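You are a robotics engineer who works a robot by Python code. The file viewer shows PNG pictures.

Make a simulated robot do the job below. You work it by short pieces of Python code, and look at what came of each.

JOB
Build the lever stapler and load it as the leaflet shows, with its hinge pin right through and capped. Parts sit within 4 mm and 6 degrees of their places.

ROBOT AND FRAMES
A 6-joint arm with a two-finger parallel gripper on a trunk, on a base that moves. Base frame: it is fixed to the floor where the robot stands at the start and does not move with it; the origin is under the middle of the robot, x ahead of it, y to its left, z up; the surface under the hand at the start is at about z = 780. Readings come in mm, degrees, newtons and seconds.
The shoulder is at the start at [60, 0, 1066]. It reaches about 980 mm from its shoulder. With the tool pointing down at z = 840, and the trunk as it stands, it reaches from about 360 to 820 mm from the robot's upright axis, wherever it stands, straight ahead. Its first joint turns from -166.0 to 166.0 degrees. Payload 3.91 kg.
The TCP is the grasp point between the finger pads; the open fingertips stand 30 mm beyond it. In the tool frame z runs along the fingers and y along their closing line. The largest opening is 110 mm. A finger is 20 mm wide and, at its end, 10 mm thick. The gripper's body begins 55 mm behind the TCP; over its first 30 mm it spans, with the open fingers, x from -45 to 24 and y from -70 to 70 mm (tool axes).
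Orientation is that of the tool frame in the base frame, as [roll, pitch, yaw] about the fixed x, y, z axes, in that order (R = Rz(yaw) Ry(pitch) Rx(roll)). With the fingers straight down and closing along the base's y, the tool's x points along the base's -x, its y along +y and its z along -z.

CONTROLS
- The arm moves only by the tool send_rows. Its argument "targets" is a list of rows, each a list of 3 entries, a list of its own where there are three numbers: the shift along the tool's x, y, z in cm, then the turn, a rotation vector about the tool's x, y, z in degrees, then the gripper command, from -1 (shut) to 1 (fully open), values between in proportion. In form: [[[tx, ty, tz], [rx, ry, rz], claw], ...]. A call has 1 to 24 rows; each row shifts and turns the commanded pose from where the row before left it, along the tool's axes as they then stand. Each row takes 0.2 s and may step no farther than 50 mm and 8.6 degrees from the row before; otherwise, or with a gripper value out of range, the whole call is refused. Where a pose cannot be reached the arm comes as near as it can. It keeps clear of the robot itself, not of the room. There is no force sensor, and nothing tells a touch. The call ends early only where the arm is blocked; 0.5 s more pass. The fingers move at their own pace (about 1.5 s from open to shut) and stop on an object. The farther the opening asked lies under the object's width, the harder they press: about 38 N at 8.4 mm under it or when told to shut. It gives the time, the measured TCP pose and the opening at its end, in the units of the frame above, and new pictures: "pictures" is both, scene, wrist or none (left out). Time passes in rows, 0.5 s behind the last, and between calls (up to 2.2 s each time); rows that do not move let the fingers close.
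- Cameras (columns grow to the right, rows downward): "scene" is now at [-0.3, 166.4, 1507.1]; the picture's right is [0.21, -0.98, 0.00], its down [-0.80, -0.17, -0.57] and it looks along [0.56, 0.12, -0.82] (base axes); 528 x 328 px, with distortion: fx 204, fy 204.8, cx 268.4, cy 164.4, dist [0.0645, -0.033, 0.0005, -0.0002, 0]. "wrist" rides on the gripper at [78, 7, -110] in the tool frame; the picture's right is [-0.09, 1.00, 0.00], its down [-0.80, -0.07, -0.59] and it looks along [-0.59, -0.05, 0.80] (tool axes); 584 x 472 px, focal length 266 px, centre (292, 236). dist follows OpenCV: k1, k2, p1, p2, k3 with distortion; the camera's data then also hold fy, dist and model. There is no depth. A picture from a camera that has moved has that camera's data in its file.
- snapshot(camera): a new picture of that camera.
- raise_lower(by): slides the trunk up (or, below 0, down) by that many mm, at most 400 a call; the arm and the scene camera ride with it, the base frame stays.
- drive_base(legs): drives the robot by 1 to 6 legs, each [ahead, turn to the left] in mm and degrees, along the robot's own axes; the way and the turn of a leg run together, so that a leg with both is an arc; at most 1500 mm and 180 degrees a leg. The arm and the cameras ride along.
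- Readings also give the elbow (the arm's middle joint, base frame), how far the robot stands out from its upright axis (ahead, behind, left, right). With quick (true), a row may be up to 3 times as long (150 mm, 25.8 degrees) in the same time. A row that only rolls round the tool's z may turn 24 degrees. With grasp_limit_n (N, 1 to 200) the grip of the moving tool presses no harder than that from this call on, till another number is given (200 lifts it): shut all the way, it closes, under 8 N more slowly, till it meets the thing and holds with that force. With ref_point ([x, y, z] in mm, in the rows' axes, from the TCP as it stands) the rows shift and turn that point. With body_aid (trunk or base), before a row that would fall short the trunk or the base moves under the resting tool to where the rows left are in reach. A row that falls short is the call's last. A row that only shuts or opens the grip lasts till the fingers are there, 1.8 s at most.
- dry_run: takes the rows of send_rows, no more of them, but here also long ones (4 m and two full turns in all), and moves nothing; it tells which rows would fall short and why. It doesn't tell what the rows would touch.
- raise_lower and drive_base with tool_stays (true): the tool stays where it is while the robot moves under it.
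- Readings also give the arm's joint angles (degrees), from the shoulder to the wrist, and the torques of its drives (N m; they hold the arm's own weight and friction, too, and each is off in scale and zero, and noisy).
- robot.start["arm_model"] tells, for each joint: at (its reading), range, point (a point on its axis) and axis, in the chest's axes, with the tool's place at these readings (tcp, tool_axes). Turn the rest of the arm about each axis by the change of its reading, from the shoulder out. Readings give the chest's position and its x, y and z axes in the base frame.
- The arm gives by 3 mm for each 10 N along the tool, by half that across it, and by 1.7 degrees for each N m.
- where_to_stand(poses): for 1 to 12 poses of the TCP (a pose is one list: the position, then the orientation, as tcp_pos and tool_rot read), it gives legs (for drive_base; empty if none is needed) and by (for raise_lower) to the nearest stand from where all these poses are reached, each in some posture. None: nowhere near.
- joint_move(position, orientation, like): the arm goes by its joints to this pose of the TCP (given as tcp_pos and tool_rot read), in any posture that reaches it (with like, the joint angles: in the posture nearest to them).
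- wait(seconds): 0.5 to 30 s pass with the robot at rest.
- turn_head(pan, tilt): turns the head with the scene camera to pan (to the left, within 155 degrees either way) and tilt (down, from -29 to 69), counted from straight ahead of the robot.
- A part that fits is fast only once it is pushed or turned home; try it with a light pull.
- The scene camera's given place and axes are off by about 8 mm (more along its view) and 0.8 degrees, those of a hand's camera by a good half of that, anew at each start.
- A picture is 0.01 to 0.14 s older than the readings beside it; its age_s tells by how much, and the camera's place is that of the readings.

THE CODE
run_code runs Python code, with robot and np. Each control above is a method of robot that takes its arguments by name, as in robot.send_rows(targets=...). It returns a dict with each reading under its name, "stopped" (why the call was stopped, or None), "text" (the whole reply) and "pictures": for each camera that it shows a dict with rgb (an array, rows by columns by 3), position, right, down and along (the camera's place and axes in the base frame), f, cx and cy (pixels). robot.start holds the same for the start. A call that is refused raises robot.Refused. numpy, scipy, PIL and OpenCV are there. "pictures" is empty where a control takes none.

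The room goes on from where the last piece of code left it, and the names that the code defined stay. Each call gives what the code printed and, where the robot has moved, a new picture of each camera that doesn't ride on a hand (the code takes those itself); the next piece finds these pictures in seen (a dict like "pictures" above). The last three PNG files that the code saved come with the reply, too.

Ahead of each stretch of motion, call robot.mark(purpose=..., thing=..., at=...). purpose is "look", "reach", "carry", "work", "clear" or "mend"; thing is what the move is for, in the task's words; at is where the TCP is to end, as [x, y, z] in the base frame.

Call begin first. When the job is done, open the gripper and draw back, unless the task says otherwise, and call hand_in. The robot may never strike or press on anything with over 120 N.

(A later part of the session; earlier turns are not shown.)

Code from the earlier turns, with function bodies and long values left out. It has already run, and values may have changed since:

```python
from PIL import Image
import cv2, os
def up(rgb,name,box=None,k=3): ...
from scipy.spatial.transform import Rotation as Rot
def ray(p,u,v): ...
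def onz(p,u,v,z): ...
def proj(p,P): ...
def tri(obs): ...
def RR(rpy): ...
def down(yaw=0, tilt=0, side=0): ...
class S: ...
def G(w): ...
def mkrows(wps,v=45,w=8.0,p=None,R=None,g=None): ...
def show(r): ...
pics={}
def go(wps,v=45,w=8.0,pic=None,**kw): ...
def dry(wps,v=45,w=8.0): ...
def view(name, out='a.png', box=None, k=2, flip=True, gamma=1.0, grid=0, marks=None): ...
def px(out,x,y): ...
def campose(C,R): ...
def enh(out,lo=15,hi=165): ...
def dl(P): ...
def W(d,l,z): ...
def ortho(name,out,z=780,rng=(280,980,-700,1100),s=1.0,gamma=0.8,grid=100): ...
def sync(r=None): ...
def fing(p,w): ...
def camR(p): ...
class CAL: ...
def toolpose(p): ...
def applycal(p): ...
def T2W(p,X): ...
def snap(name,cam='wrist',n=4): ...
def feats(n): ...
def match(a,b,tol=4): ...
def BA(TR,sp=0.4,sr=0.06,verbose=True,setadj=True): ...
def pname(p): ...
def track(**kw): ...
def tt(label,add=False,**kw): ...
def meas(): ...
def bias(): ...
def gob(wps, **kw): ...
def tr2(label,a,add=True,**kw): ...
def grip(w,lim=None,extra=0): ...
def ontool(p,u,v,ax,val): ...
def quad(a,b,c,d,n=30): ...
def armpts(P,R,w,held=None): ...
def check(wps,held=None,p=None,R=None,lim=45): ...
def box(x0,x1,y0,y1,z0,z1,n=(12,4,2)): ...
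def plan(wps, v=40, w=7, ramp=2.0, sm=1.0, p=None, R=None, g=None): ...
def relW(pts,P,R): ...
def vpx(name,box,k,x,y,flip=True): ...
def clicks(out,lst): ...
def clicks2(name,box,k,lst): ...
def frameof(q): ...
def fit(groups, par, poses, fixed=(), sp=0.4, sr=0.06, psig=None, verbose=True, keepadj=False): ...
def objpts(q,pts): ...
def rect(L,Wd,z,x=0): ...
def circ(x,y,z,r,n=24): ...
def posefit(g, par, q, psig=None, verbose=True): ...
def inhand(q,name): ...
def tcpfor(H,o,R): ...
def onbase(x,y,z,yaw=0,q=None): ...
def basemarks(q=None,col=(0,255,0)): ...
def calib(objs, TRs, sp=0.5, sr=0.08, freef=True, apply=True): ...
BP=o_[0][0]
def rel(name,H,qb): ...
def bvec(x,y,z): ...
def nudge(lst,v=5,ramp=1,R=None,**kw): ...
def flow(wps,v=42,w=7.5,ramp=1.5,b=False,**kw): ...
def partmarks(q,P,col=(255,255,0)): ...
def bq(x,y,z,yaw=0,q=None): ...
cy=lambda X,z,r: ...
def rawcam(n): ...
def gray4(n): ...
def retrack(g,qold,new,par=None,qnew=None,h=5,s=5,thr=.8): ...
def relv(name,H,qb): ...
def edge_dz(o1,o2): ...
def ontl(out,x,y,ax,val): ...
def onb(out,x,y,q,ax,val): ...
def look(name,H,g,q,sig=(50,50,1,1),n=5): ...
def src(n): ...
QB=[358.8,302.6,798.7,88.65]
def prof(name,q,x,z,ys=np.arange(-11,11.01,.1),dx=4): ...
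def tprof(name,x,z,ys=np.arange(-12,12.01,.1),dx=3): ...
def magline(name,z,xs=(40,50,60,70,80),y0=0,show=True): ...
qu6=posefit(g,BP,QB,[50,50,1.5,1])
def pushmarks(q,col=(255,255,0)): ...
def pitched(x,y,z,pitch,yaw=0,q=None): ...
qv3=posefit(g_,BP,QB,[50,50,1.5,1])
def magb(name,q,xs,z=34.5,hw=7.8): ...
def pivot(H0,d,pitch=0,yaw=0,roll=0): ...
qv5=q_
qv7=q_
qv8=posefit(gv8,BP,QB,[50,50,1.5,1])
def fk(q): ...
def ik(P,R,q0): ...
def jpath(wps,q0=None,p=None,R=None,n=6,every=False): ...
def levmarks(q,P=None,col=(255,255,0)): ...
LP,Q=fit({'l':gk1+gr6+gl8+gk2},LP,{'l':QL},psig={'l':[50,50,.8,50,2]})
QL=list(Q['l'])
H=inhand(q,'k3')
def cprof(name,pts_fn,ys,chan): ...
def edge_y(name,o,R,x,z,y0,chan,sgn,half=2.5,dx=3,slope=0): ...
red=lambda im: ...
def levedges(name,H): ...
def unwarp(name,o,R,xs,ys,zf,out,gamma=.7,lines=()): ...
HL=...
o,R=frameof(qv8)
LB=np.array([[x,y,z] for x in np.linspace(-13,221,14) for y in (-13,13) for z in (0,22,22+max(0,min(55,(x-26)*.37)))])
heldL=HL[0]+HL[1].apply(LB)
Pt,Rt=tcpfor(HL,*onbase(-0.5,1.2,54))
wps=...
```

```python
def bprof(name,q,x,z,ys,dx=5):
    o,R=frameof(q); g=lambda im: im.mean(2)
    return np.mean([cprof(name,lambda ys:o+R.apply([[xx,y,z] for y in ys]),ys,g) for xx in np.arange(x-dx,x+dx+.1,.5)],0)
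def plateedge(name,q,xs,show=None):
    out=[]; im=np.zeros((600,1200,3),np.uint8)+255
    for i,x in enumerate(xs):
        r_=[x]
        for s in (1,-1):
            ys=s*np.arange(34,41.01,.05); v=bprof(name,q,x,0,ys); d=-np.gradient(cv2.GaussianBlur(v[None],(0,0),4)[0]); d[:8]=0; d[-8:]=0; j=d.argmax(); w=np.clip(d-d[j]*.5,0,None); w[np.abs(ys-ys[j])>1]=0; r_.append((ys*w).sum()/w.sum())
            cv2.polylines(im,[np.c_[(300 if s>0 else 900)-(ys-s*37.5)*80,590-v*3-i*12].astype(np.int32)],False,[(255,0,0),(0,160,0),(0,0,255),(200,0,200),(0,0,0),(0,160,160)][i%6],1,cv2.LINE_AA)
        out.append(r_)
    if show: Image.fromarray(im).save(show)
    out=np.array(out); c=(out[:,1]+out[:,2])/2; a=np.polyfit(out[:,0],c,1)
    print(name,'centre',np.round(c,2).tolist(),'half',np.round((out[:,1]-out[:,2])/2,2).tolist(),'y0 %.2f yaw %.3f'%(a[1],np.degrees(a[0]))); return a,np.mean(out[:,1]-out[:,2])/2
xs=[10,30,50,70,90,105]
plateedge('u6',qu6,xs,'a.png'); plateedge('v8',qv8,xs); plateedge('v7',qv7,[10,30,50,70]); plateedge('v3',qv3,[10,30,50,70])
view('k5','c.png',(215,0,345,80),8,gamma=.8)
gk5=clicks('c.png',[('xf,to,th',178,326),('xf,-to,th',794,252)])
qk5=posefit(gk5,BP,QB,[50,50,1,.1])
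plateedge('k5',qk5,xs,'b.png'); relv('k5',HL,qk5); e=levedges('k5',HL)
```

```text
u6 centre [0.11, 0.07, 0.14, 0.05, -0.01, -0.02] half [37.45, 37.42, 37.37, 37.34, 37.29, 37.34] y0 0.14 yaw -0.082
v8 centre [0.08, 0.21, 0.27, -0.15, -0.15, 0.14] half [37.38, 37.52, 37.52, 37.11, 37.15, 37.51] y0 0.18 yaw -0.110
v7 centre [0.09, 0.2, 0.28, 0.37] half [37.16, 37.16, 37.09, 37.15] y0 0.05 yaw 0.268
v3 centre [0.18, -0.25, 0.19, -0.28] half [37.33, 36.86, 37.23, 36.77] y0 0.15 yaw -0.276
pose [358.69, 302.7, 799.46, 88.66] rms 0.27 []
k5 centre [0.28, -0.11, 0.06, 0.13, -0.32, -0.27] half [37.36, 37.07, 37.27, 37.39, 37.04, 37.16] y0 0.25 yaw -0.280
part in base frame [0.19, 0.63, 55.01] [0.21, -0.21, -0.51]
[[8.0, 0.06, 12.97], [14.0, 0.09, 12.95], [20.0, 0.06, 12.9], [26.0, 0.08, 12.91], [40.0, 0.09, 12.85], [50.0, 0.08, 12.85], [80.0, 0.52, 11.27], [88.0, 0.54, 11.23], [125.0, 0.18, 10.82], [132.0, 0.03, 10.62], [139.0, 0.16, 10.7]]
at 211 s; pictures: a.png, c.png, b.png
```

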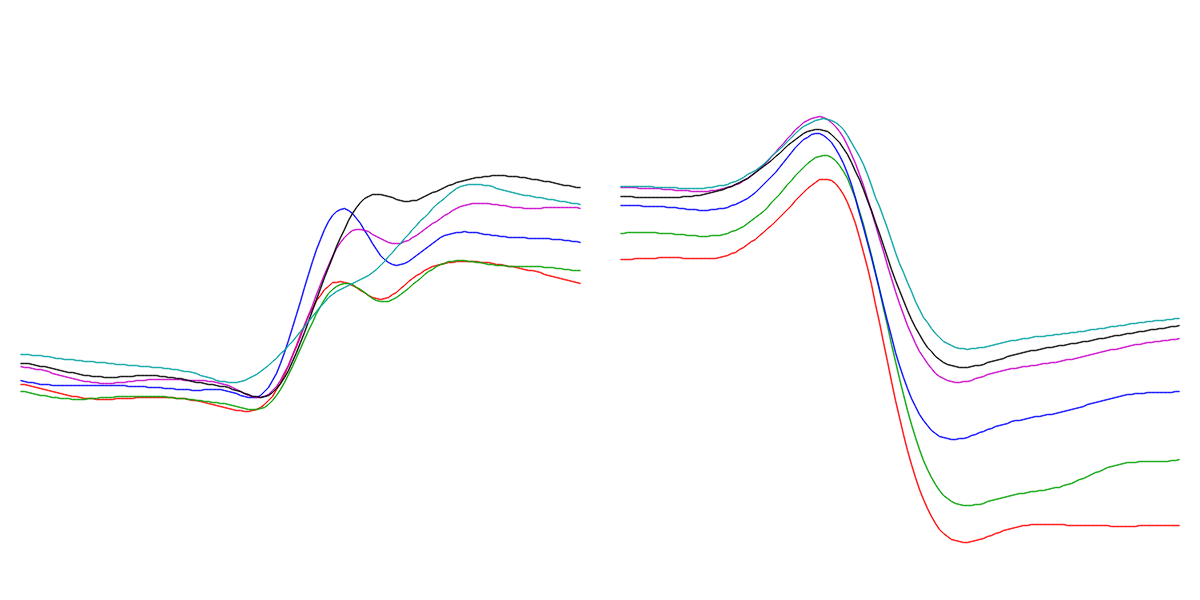

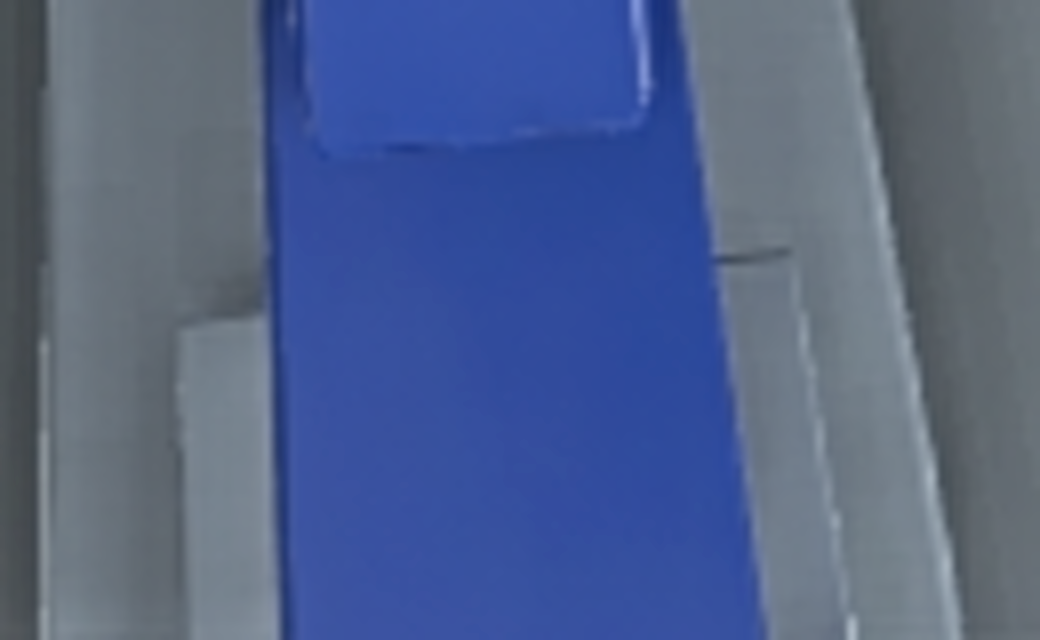

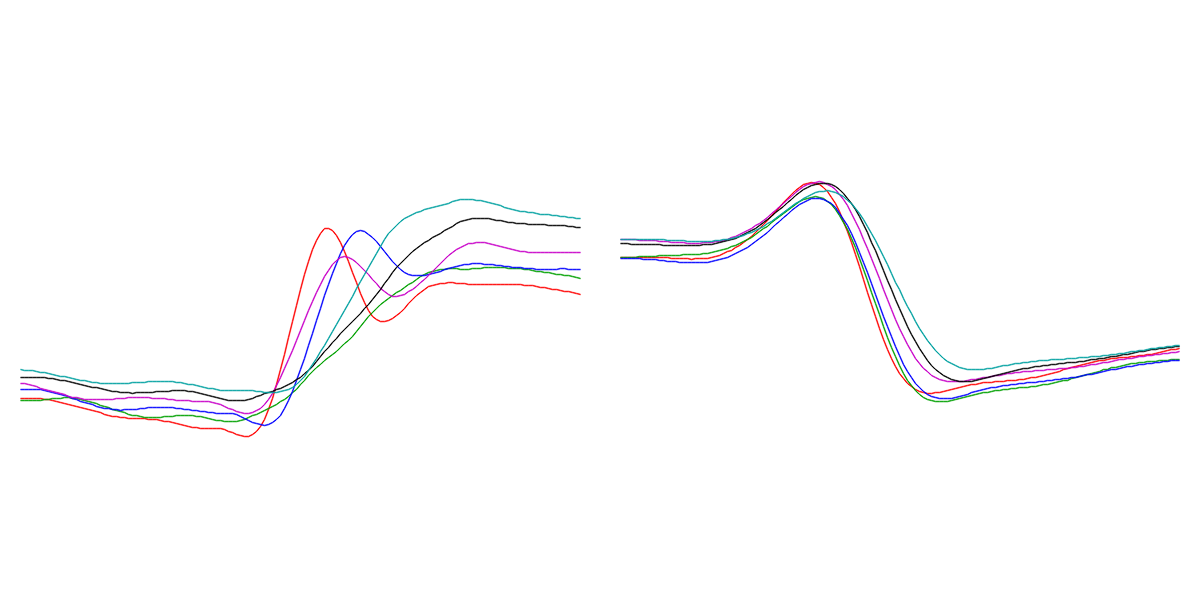

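```python
REFR=np.array([-37.32,-37.33,-37.24,-37.28,-37.30,-37.36])
def rightedge(name,q,xs=(10,30,50,70,90,105)):
    out=[]
    for x in xs:
        ys=-np.arange(34,41.01,.05); v=bprof(name,q,x,0,ys); d=-np.gradient(cv2.GaussianBlur(v[None],(0,0),4)[0]); d[:8]=0; d[-8:]=0; j=d.argmax(); w=np.clip(d-d[j]*.5,0,None); w[np.abs(ys-ys[j])>1]=0; out.append((ys*w).sum()/w.sum())
    return np.polyfit(xs,np.array(out)-REFR,1)
def levlook(name,gref,qref):
    snap(name,n=6); g_=retrack(gref,qref,name,thr=.6,h=4)
    q_=posefit(g_,BP,qref,[50,50,1,.1],verbose=False)
    for it in range(2):
        a=rightedge(name,q_); q_=posefit(g_,BP,[*q_[:3],q_[3]+np.degrees(a[0])],[50,50,1,.001],verbose=it==1)
    a=rightedge(name,q_); cur,ang=relv(name,HL,q_); print('edge resid y0 %.2f'%a[1],'nose y %.2f'%(cur[1]+205*np.radians(ang[2])))
    return cur,ang,q_,g_
qk5=posefit(gk5,BP,[*qk5[:3],qk5[3]-.18],[50,50,1,.001]); relv('k5',HL,qk5)
Rn=Rot.from_euler('z',0.17,degrees=True)*S.R
r=nudge([(0.2,-0.3,-3.8)],v=3,R=Rn)
cur,ang,q_,g_=levlook('k6',gk5,qk5)
view('k6','c.png',(215,0,345,80),8,gamma=.8,marks=basemarks(q_))
```

```text
pose [358.61, 302.7, 800.0, 88.48] rms 0.26 []
part in base frame [0.18, 0.55, 54.47] [0.21, -0.21, -0.33]
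rows 3 t 211.2 at [361.  405.5 912.6] miss [0.8 0.4 2.7] [ 0.1  0.3 -0.1] lag [0.8 0.4 2.7] w 21.2 
   q [13.5, 43.7, 0.0, 98.8, 0.0, 37.8, -17.3] tq [0.66, -23.58, 0.47, -7.21, -0.27, -0.02, 0.04]
tracked 2 of 2
pose [358.0, 301.36, 801.35, 88.61] rms 0.08 []
part in base frame [1.48, -0.47, 50.06] [0.27, -0.11, 0.11]
edge resid y0 0.49 nose y -0.09
at 211 s; pictures: scene, c.png
```

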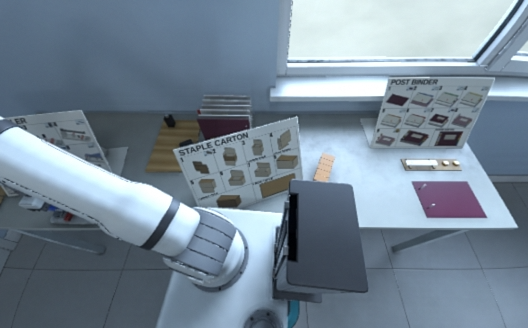

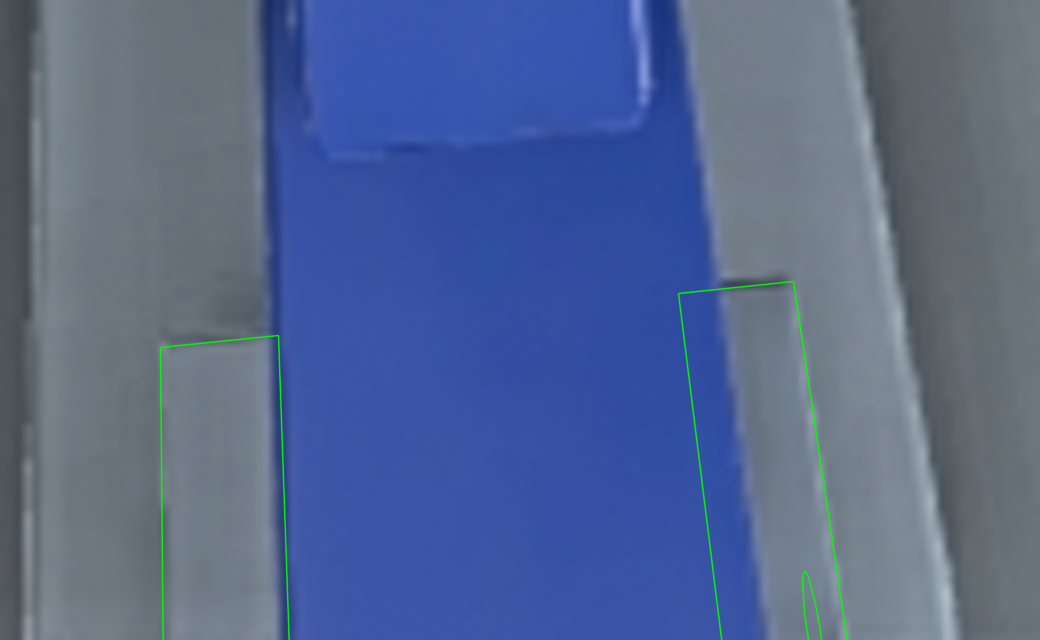

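```python
gk6=g_; qk6=q_
def levlook(name,gref,qref,zp=.5):
    if name not in pics or name==S.__dict__.get('force'): snap(name,n=6)
    g_=retrack(gref,qref,name,thr=.6,h=4)
    q_=posefit(g_,BP,[*qref[:2],798.9,qref[3]],[50,50,zp,.1],verbose=False)
    for it in range(2):
        a=rightedge(name,q_); q_=posefit(g_,BP,[*q_[:2],798.9,q_[3]+np.degrees(a[0])],[50,50,zp,.001],verbose=it==1)
    a=rightedge(name,q_); cur,ang=relv(name,HL,q_); print('edge resid y0 %.2f'%a[1],'nose y %.2f'%(cur[1]+205*np.radians(ang[2])))
    return cur,ang,q_,g_
cur,ang,qk6,gk6=levlook('k6',gk5,qk5)
r=nudge([(0,0.1,-7)],v=2.5)
cur,ang,q_,g_=levlook('k7',gk6,qk6)
e=levedges('k7',HL)
view('k7','c.png',(215,0,345,80),8,gamma=.8)
```

```text
tracked 2 of 2
pose [358.01, 301.33, 799.14, 88.61] rms 0.42 []
part in base frame [1.51, -0.45, 52.26] [0.27, -0.11, 0.11]
edge resid y0 0.11 nose y -0.06
rows 4 t 212.3 at [362.  407.2 906.2] miss [1.8 2.2 3.4] None lag [1.8 2.2 3.4] w 21.2 
   q [13.5, 44.7, 0.0, 98.4, 0.0, 37.9, -17.2] tq [1.67, -21.58, 0.41, -6.42, -0.37, -0.16, -0.13]
tracked 0 of 2
Traceback (most recent call last):
  File "code145", line 5, in levlook
    q_=posefit(g_,BP,[*qref[:2],798.9,qref[3]],[50,50,zp,.1],verbose=False)
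  File "code41", line 7, in posefit
    P,Q=fit({'o':g},par,{'o':q},fixed=list(par),sp=1e-3,sr=1e-4,psig={'o':psig} if psig else None,verbose=False)
        ~~~^^^^^^^^^^^^^^^^^^^^^^^^^^^^^^^^^^^^^^^^^^^^^^^^^^^^^^^^^^^^^^^^^^^^^^^^^^^^^^^^^^^^^^^^^^^^^^^^^^^^^
  File "code36", line 39, in fit
    s=least_squares(res,x0); P,Q,ad=unpack(s.x); e=res(s.x,True)
  File "code36", line 36, in res
    e=e/.4; e=e/np.sqrt(np.sqrt(1+(e**2).sum(1,keepdims=True)/3))
                                  ~~~~~~~~~~^^^^^^^^^^^^^^^^^
numpy.exceptions.AxisError: axis 1 is out of bounds for array of dimension 1
at 212 s; pictures: scene
```

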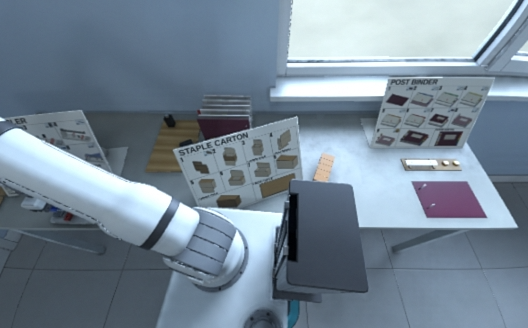

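```python
view('k7','c.png',(215,0,345,80),8,gamma=.8)
view('k7','a.png',(180,0,400,290),4,gamma=.7)
e=levedges('k7',HL)
print(S.last['tool_rot'])
```

```text
[[8.0, 0.05, 12.96], [14.0, 0.1, 12.95], [20.0, 0.07, 12.89], [26.0, 0.09, 12.91], [40.0, 0.09, 12.85], [50.0, 0.08, 12.86], [80.0, 0.51, 11.28], [88.0, 0.54, 11.23], [125.0, 0.09, 10.73], [132.0, 0.07, 10.67], [139.0, 0.15, 10.69]]
[179.8, -0.9, -72.7]
at 212 s; pictures: c.png, a.png
```

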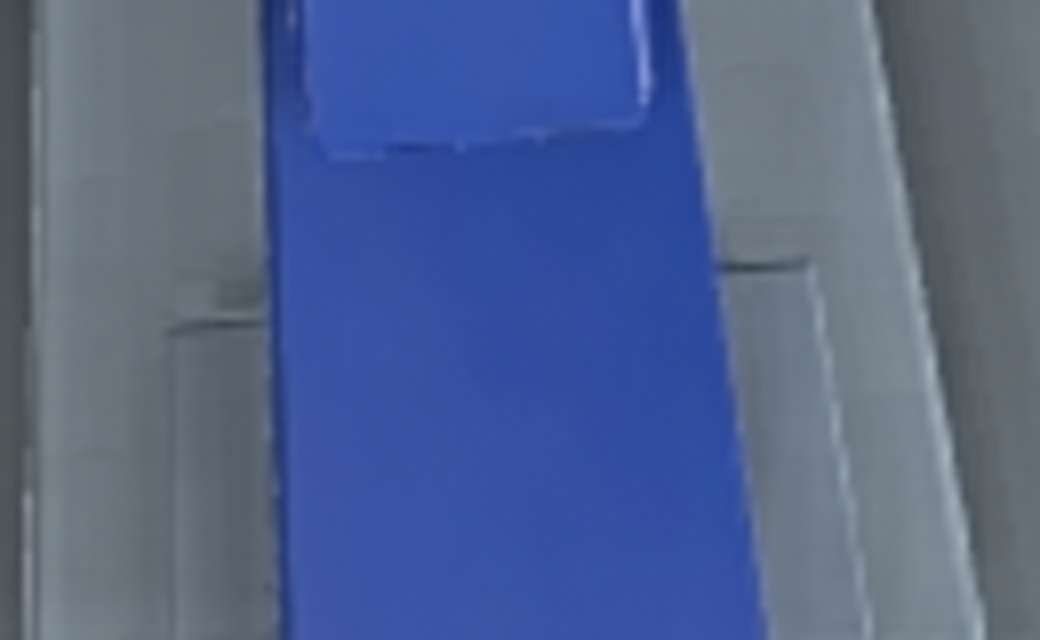

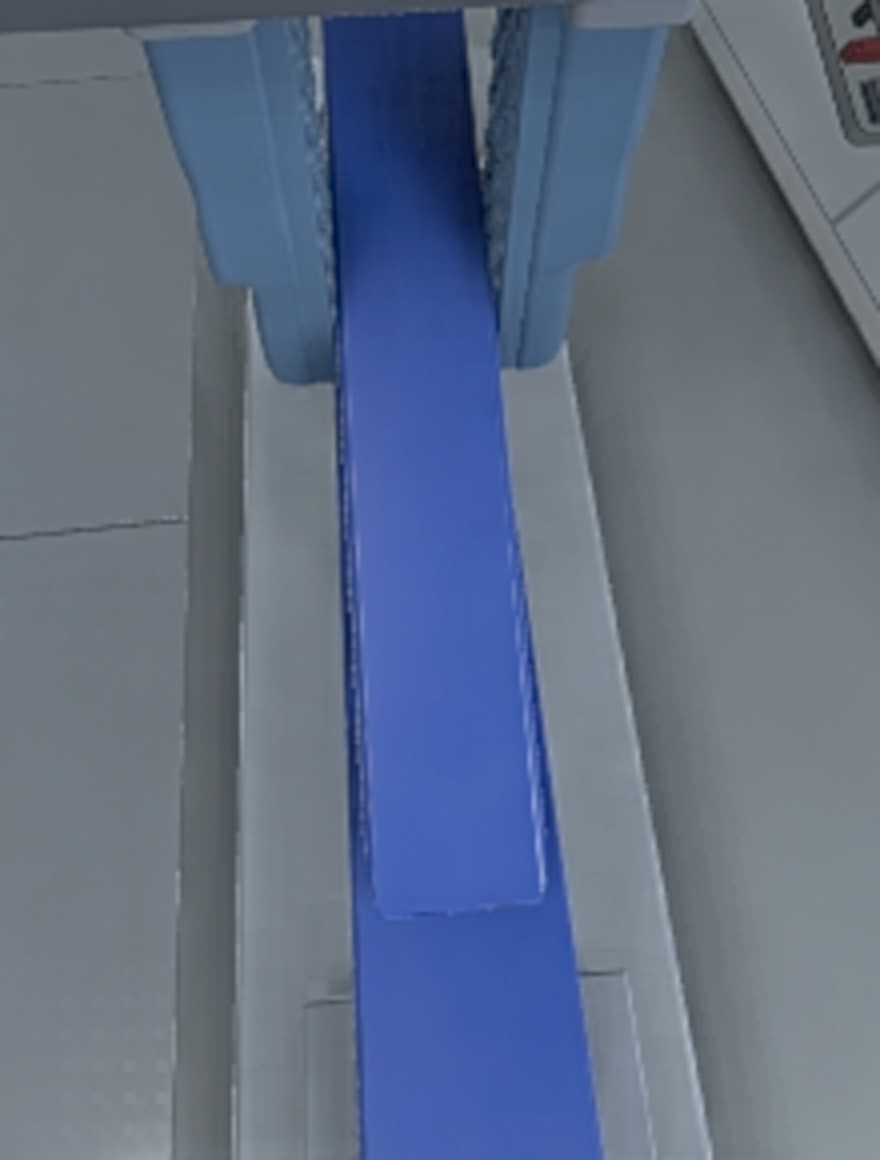

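```python
gk7=clicks('c.png',[('xf,to,th',170,333),('xf,-to,th',810,263)])
def levfit(name,g_,zp=.5,yaw=88.6):
    q_=[358.8,302.6,798.9,yaw]; q_=posefit(g_,BP,q_,[50,50,zp,.1],verbose=False)
    for it in range(3):
        a=rightedge(name,q_); q_=posefit(g_,BP,[*q_[:2],798.9,q_[3]+np.degrees(a[0])],[50,50,zp,.001],verbose=it==2)
    a=rightedge(name,q_); cur,ang=relv(name,HL,q_); print('edge resid y0 %.2f'%a[1],'nose y %.2f'%(cur[1]+205*np.radians(ang[2])))
    return cur,ang,q_
cur,ang,qk7=levfit('k7',gk7)
def towerprof(names,qs,out):
    im=np.zeros((700,1200,3),np.uint8)+255
    for i,(n,q) in enumerate(zip(names,qs)):
        for s in (1,-1):
            ys=s*np.arange(11,24.01,.05); v=bprof(n,q,11,BP['th'],ys,dx=6)
            cv2.polylines(im,[np.c_[(300 if s>0 else 900)-(ys-s*17.5)*44,690-v*3.5-i*40].astype(np.int32)],False,[(255,0,0),(0,160,0),(0,0,255),(200,0,200),(0,0,0),(0,160,160)][i%6],1,cv2.LINE_AA)
    for s in (1,-1):
        for y in range(11,25): X=int((300 if s>0 else 900)-(s*y-s*17.5)*44); cv2.line(im,(X,0),(X,700),(220,220,220)); cv2.putText(im,str(s*y),(X-10,690),0,.45,(0,0,0))
    Image.fromarray(im).save(out)
towerprof(['k5','k6','k7','v7','u6'],[qk5,qk6,qk7,qv7,qu6],'a.png')
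```

```text
pose [359.35, 303.3, 798.89, 88.52] rms 0.05 []
part in base frame [0.65, 0.5, 47.29] [0.37, 0.51, -0.07]
edge resid y0 0.07 nose y 0.25
at 212 s; pictures: a.png
```

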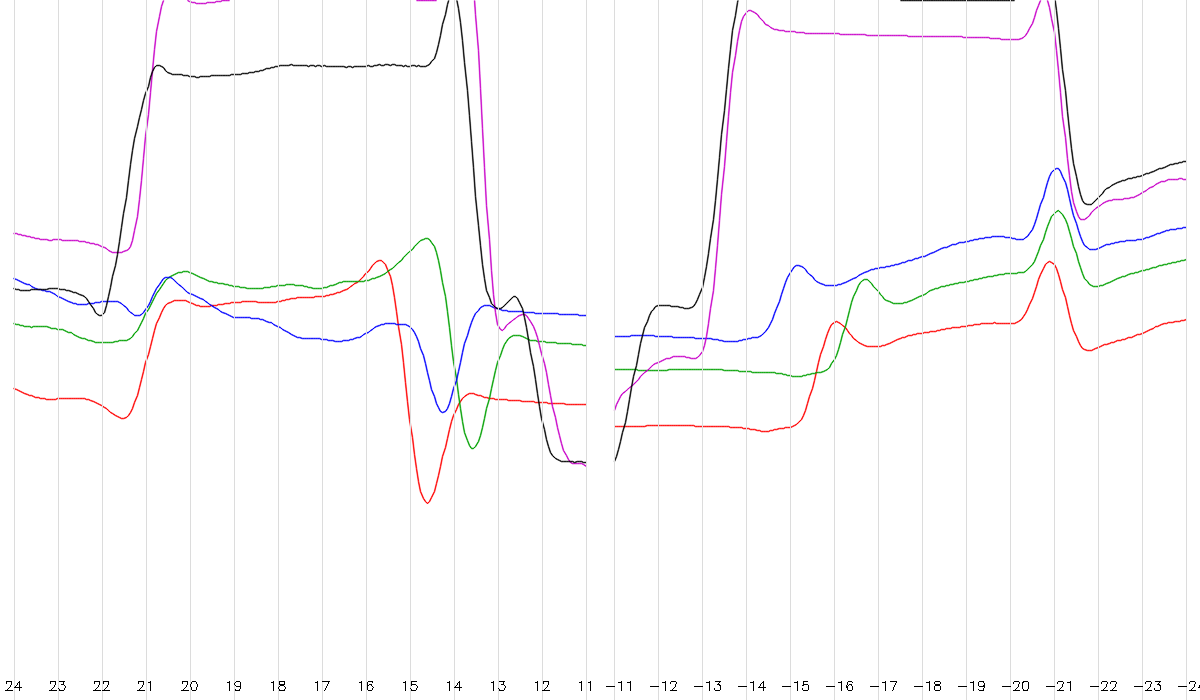

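```python
def earmarks(q):
    P=LP; L=[]
    for s in (1,-1): L.append([[P['x0'],s*12.9,P['Ht']],[P['x0'],s*12.9,0],[P['x0'],s*9,0],[P['x0'],s*9,P['Ht']-3.5]])
    return [(objpts(q,l),(255,255,0),'l') for l in L]
view('r6','a.png',(130,205,185,260),18,gamma=.55)
view('a7','b.png',(105,205,160,260),18,gamma=.55)
view('r3','c.png',(90,235,150,290),17,gamma=.55)
```

```text
at 212 s; pictures: a.png, b.png, c.png
```

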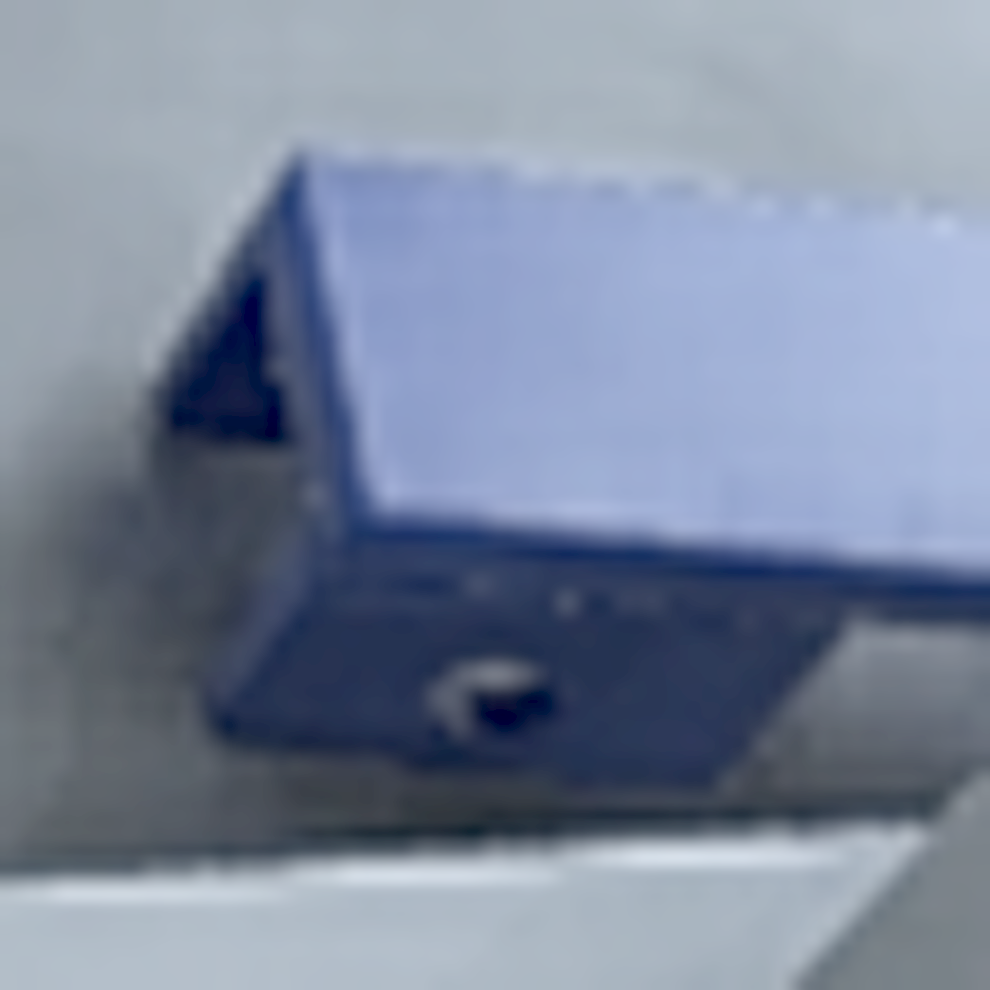

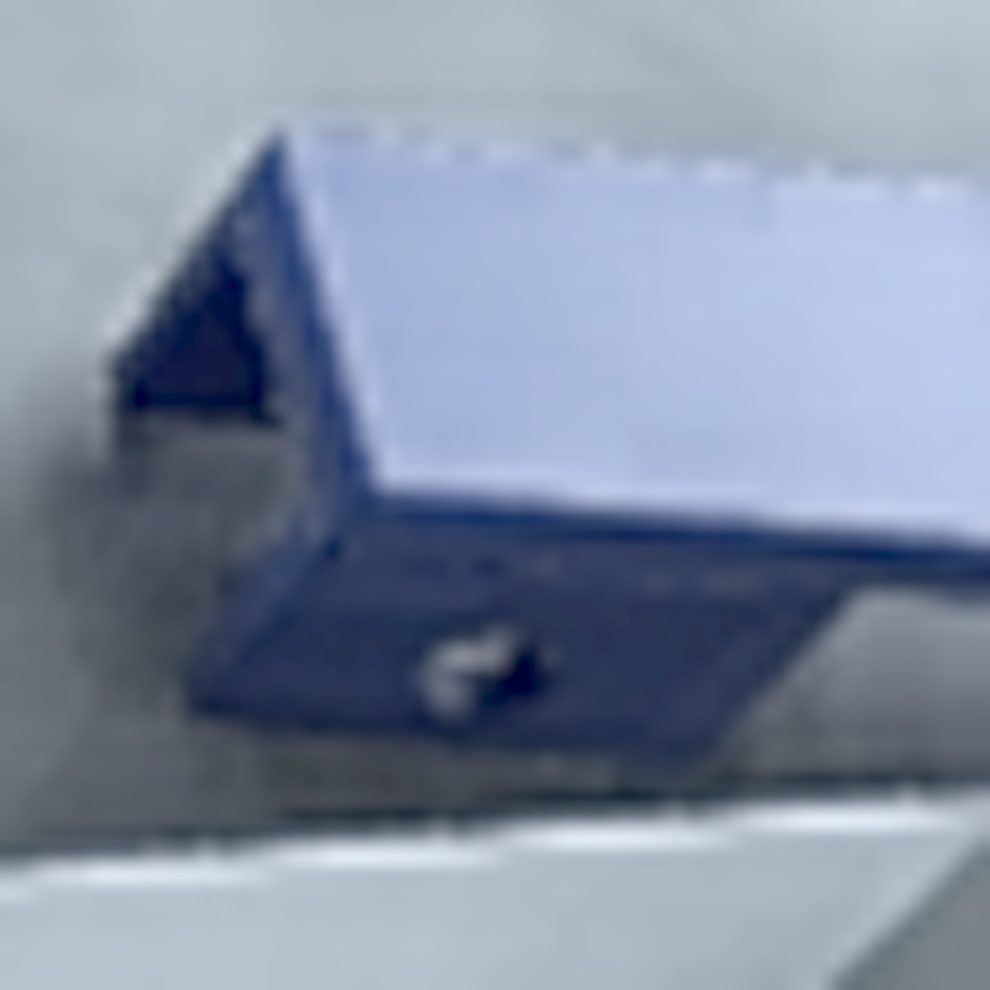

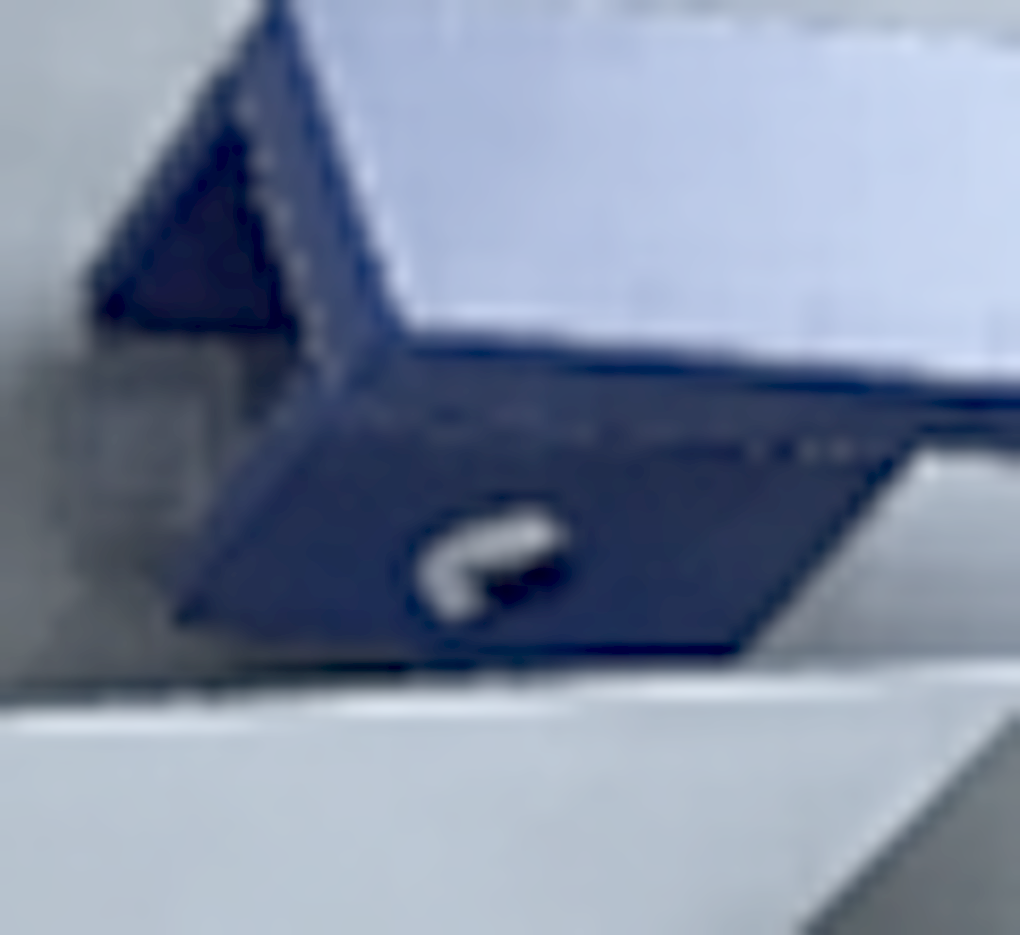

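```python
r=nudge([(0,-0.7,0)],v=0.5)
snap('k8',n=6); print(r['tool_rot'])
view('k8','c.png',(215,0,345,80),8,gamma=.8)
```

```text
rows 3 t 213.1 at [362.  406.4 902.8] miss [ 1.2  1.3 -0.1] None lag [ 1.2  1.3 -0.1] w 21.2 
   q [13.6, 44.7, 0.0, 98.8, 0.1, 36.9, -17.4] tq [1.34, -24.46, 0.45, -6.79, -0.23, -0.16, -0.07]
[179.7, -0.4, -72.6]
at 213 s; pictures: scene, c.png
```

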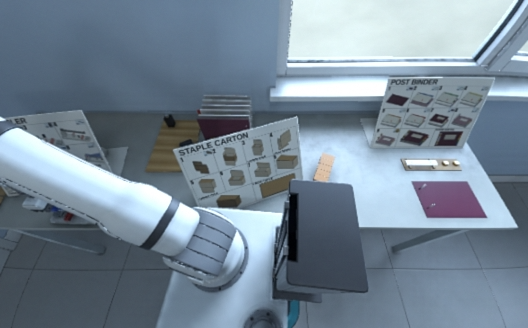

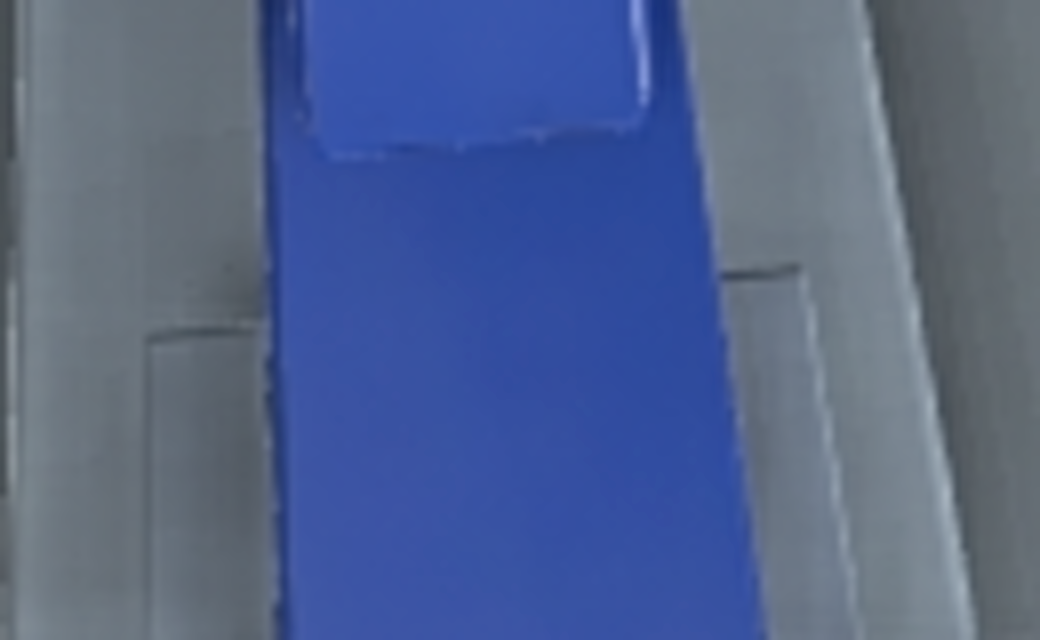

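```python
gk8=clicks('c.png',[('xf,to,th',147,343),('xf,-to,th',803,267)])
cur,ang,qk8=levfit('k8',gk8,zp=2)
towerprof(['k7','k8'],[qk7,qk8],'a.png'); plateedge('k8',qk8,xs)
e=levedges('k8',HL)
```

```text
pose [358.5, 302.88, 798.59, 88.43] rms 0.3 []
part in base frame [0.92, -0.62, 43.03] [0.2, -0.11, 0.04]
edge resid y0 0.21 nose y -0.47
k8 centre [0.11, -0.02, 0.18, 0.21, 0.03, 0.2] half [37.21, 37.09, 37.24, 37.28, 37.11, 37.34] y0 0.07 yaw 0.052
[[8.0, 0.08, 12.99], [14.0, 0.15, 12.99], [20.0, 0.1, 12.9], [26.0, 0.1, 12.92], [40.0, 0.1, 12.85], [50.0, 0.1, 12.87], [80.0, 0.53, 11.27], [88.0, 0.56, 11.23], [125.0, 0.02, 10.67], [132.0, 0.02, 10.63], [139.0, 0.15, 10.7]]
at 213 s; pictures: a.png
```

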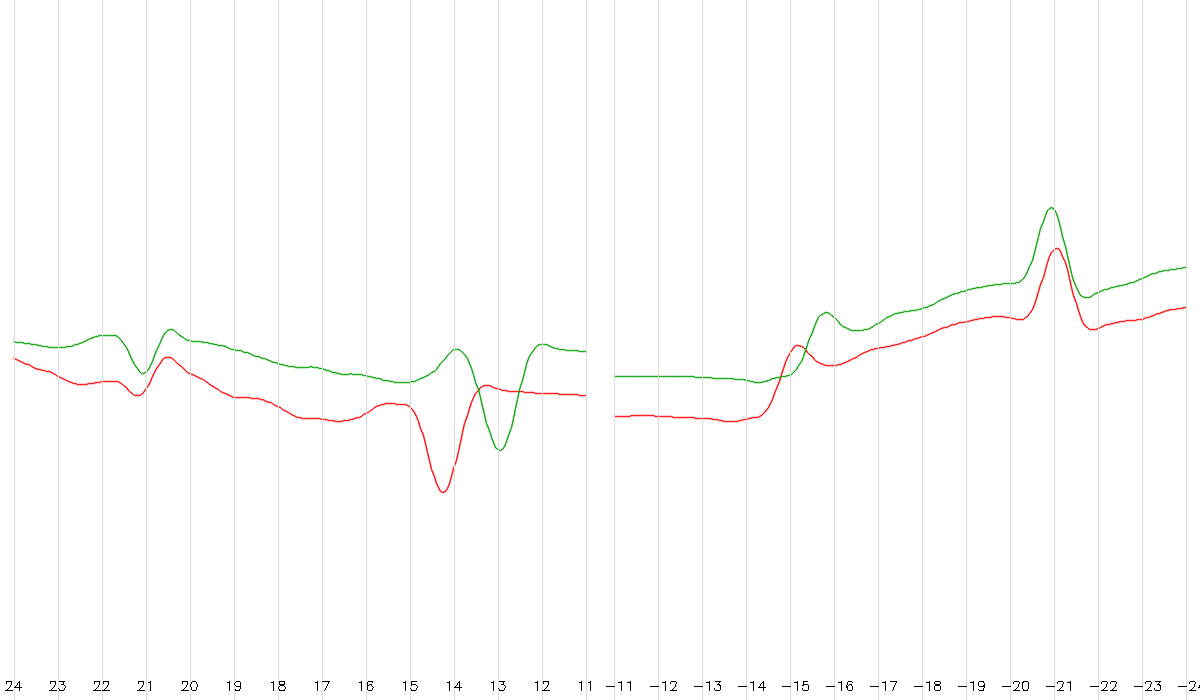

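```python
r=nudge([(0,0,-6)],v=2.2)
snap('k9',n=6); print(r['tool_rot'])
view('k9','c.png',(215,0,345,80),8,gamma=.8)
```

```text
rows 4 t 214.2 at [363.6 407.3 899.9] miss [2.8 2.2 3.1] None lag [2.8 2.2 3.1] w 21.2 
   q [13.6, 45.3, 0.0, 98.3, 0.0, 37.3, -17.2] tq [1.04, -22.27, 0.42, -6.42, -0.53, -0.28, -0.07]
[179.8, -0.9, -72.7]
at 214 s; pictures: scene, c.png
```

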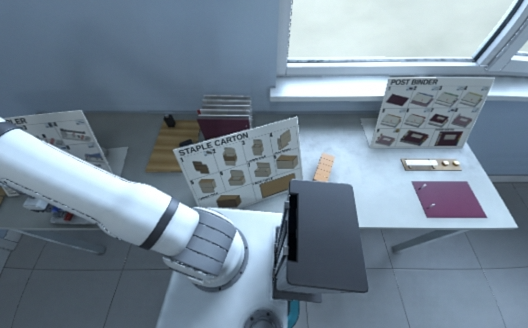

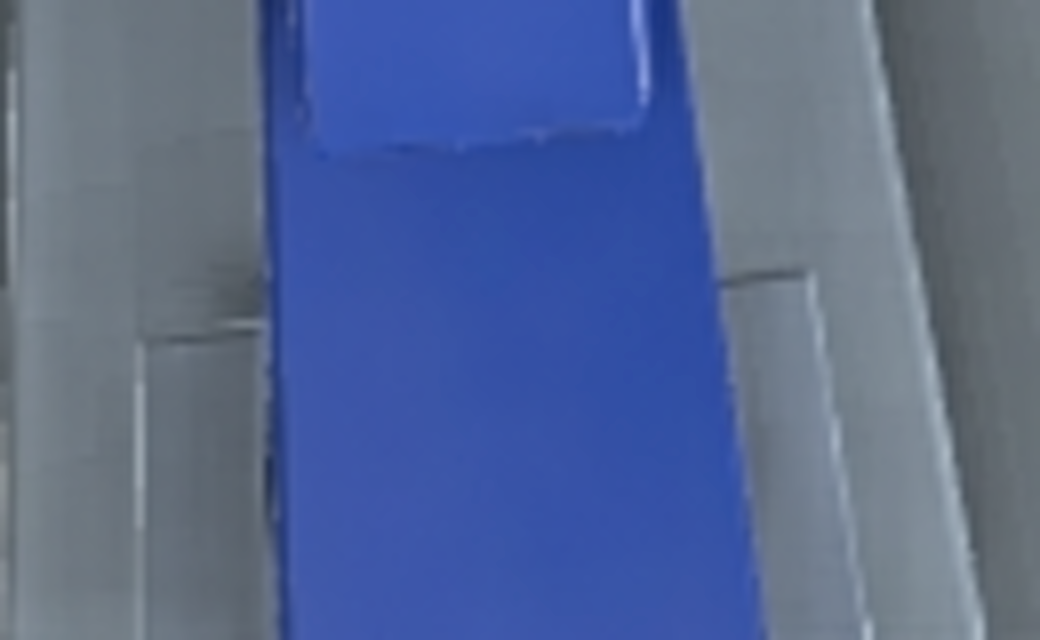

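```python
gk9=clicks('c.png',[('xf,to,th',137,345),('xf,-to,th',811,272)])
cur,ang,qk9=levfit('k9',gk9,zp=2)
towerprof(['k7','k8','k9'],[qk7,qk8,qk9],'a.png'); plateedge('k9',qk9,xs)
magb('v8',qv8,[-8,0,8],z=42.5,hw=7.6); magb('v7',qv7,[-8,0,8],z=42.5,hw=7.6);magb('v5',qv5,[-8,0,8],z=42.5,hw=7.6)
o,R=frameof(qv7); im=unwarp('v7',o,R,np.arange(25,-20,-.06),np.arange(22,-22,-.04),42.5,'b.png',lines=(13.3,8.3,0,-8.3,-13.3))
```

```text
pose [359.68, 303.08, 800.2, 88.51] rms 0.07 []
part in base frame [0.98, -0.7, 39.55] [0.36, 0.44, -0.11]
edge resid y0 0.29 nose y -1.09
k9 centre [0.15, 0.11, 0.04, 0.08, 0.07, 0.15] half [37.17, 37.12, 37.01, 37.12, 37.1, 37.16] y0 0.11 yaw -0.012
[[-8.0, -0.2, 7.7], [0.0, -0.25, 7.55], [8.0, -0.3, 7.5]]
[[-8.0, -0.6, 7.1], [0.0, -0.85, 7.45], [8.0, -0.5, 7.1]]
[[-8.0, -0.8, 7.5], [0.0, -0.75, 7.45], [8.0, -0.65, 7.45]]
at 214 s; pictures: a.png, b.png
```

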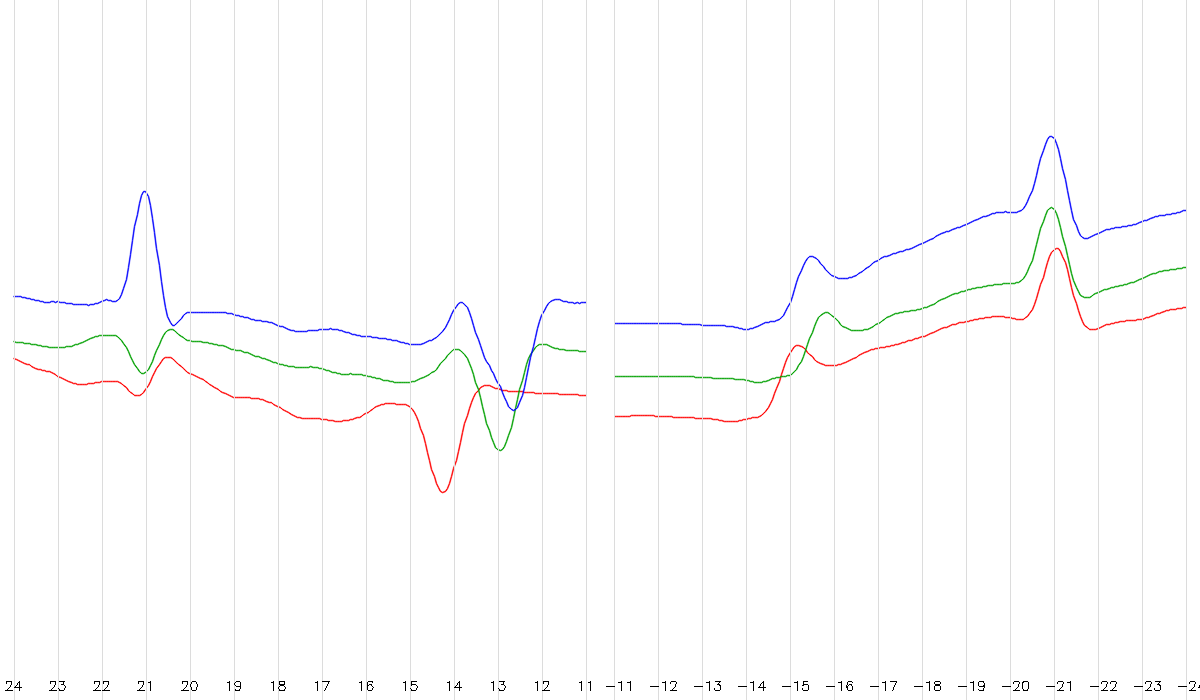

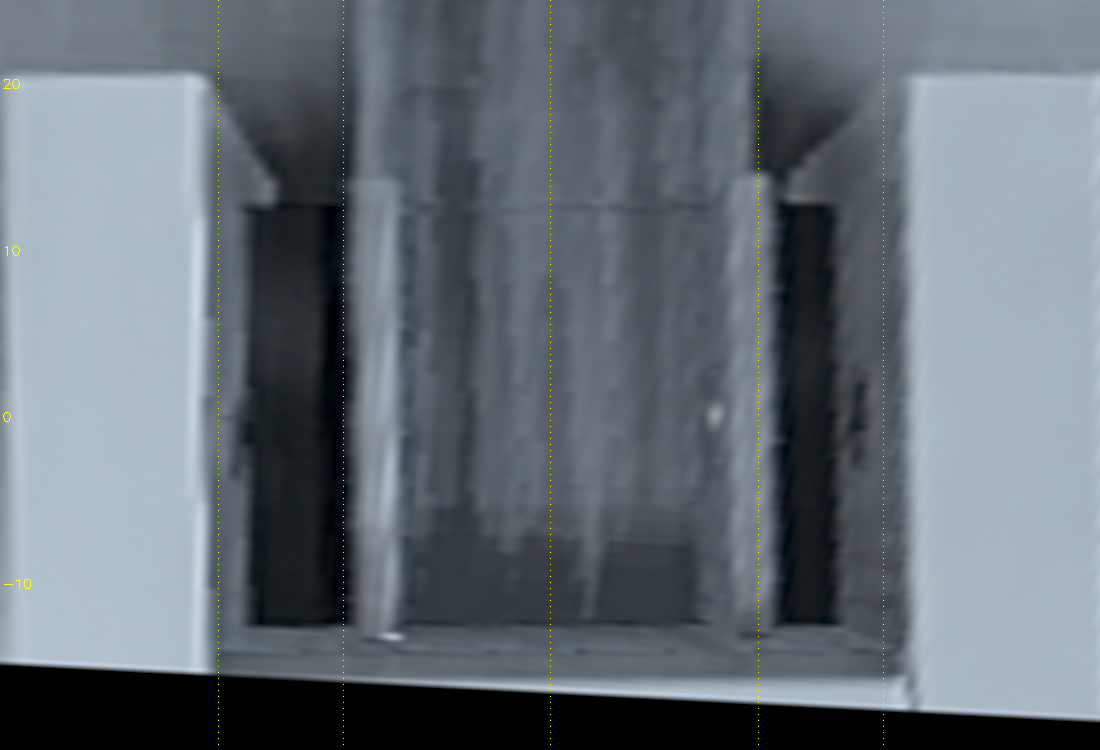

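```python
r=nudge([(0,0.45,0)],v=0.4)
snap('k10',n=6); print(r['tool_rot'])
view('k10','c.png',(215,0,345,80),8,gamma=.8)
```

```text
rows 3 t 214.9 at [363.5 407.2 899.9] miss [3.1 2.1 3. ] None lag [3.1 2.1 3. ] w 21.2 
   q [13.6, 45.3, 0.0, 98.3, 0.0, 37.3, -17.2] tq [0.8, -22.56, 0.41, -5.85, -0.43, -0.2, -0.07]
[179.8, -0.9, -72.5]
at 215 s; pictures: scene, c.png
```

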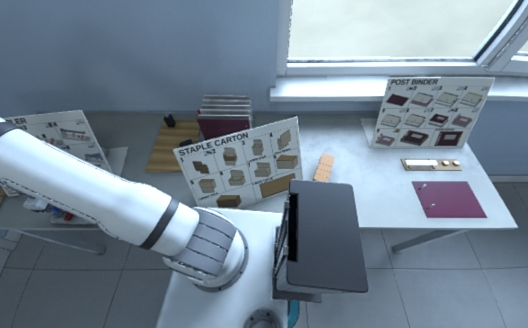

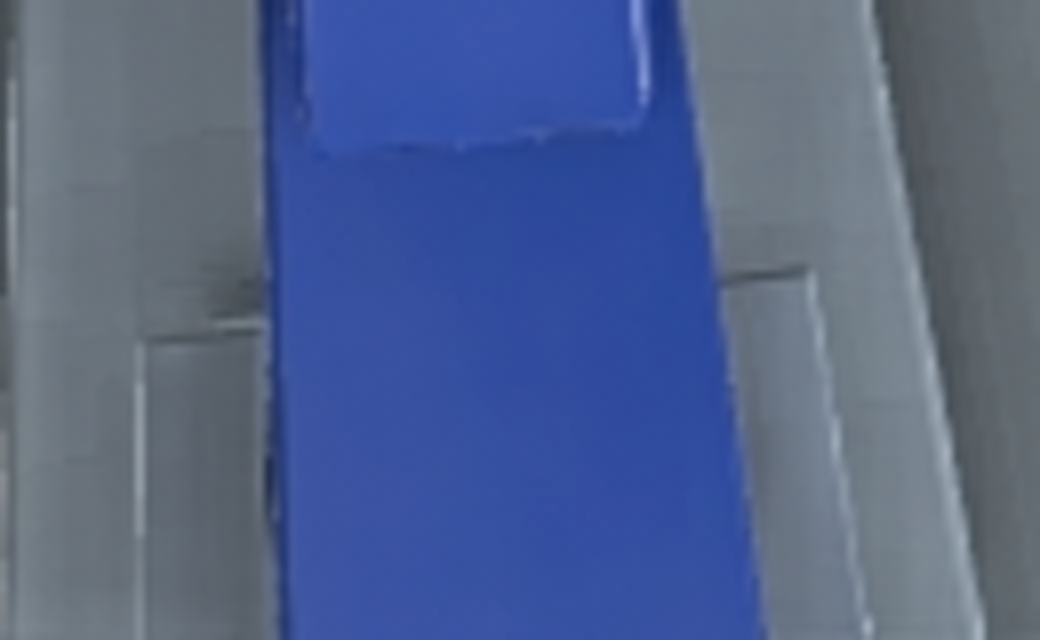

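```python
r=nudge([(0,0.6,0)],v=0.4)
snap('k11',n=6); print(r['tool_rot'])
view('k11','c.png',(215,0,345,80),8,gamma=.8)
```

```text
rows 3 t 215.6 at [361.4 405.8 901.5] miss [1.6 0.7 4.7] None lag [1.6 0.7 4.7] w 21.2 
   q [13.6, 45.2, 0.0, 98.6, -0.1, 37.1, -17.2] tq [1.2, -22.27, 0.51, -6.31, -0.27, -0.05, -0.02]
[179.8, -0.8, -72.5]
at 216 s; pictures: scene, c.png
```

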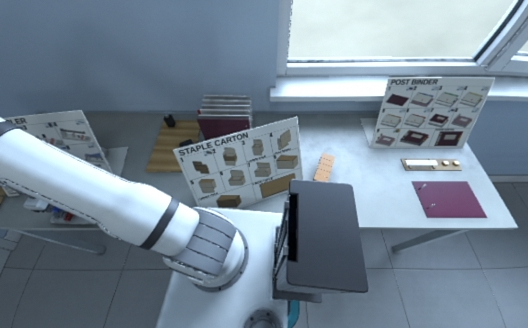

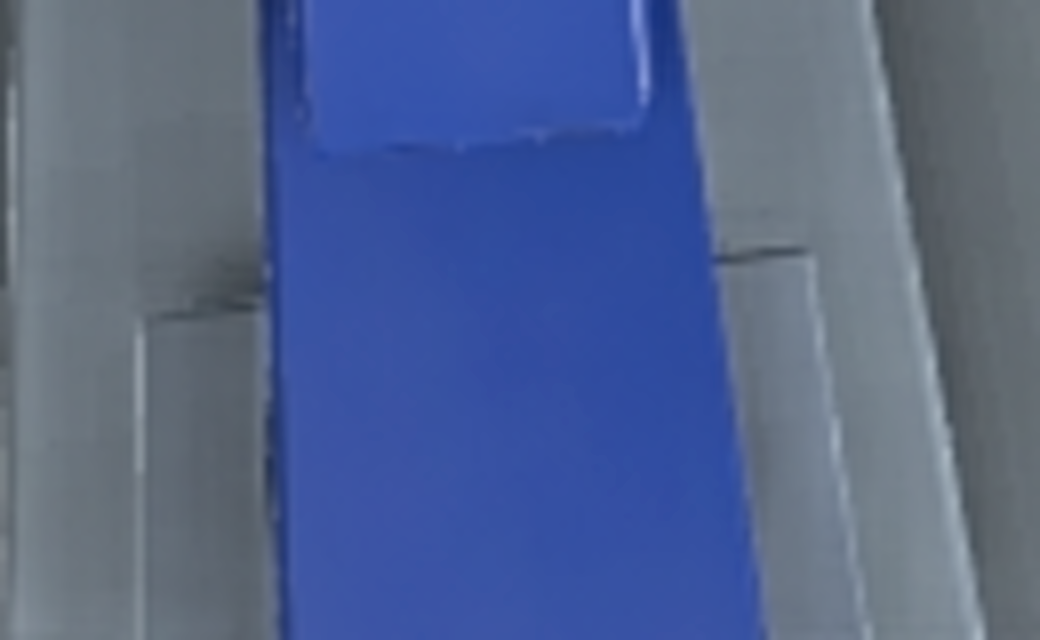

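```python
gk11=clicks('c.png',[('xf,to,th',139,322),('xf,-to,th',811,249)])
cur,ang,qk11=levfit('k11',gk11,zp=2)
towerprof(['k7','k8','k9','k11'],[qk7,qk8,qk9,qk11],'a.png')
view('k11','b.png',(180,0,400,290),4,gamma=.7)
view('k11','c.png',(295,0,335,50),22,gamma=.7)
```

```text
pose [357.93, 302.9, 801.45, 88.45] rms 0.21 []
part in base frame [-0.14, -0.59, 39.63] [0.28, 0.28, 0.06]
edge resid y0 0.38 nose y -0.36
at 216 s; pictures: a.png, b.png, c.png
```

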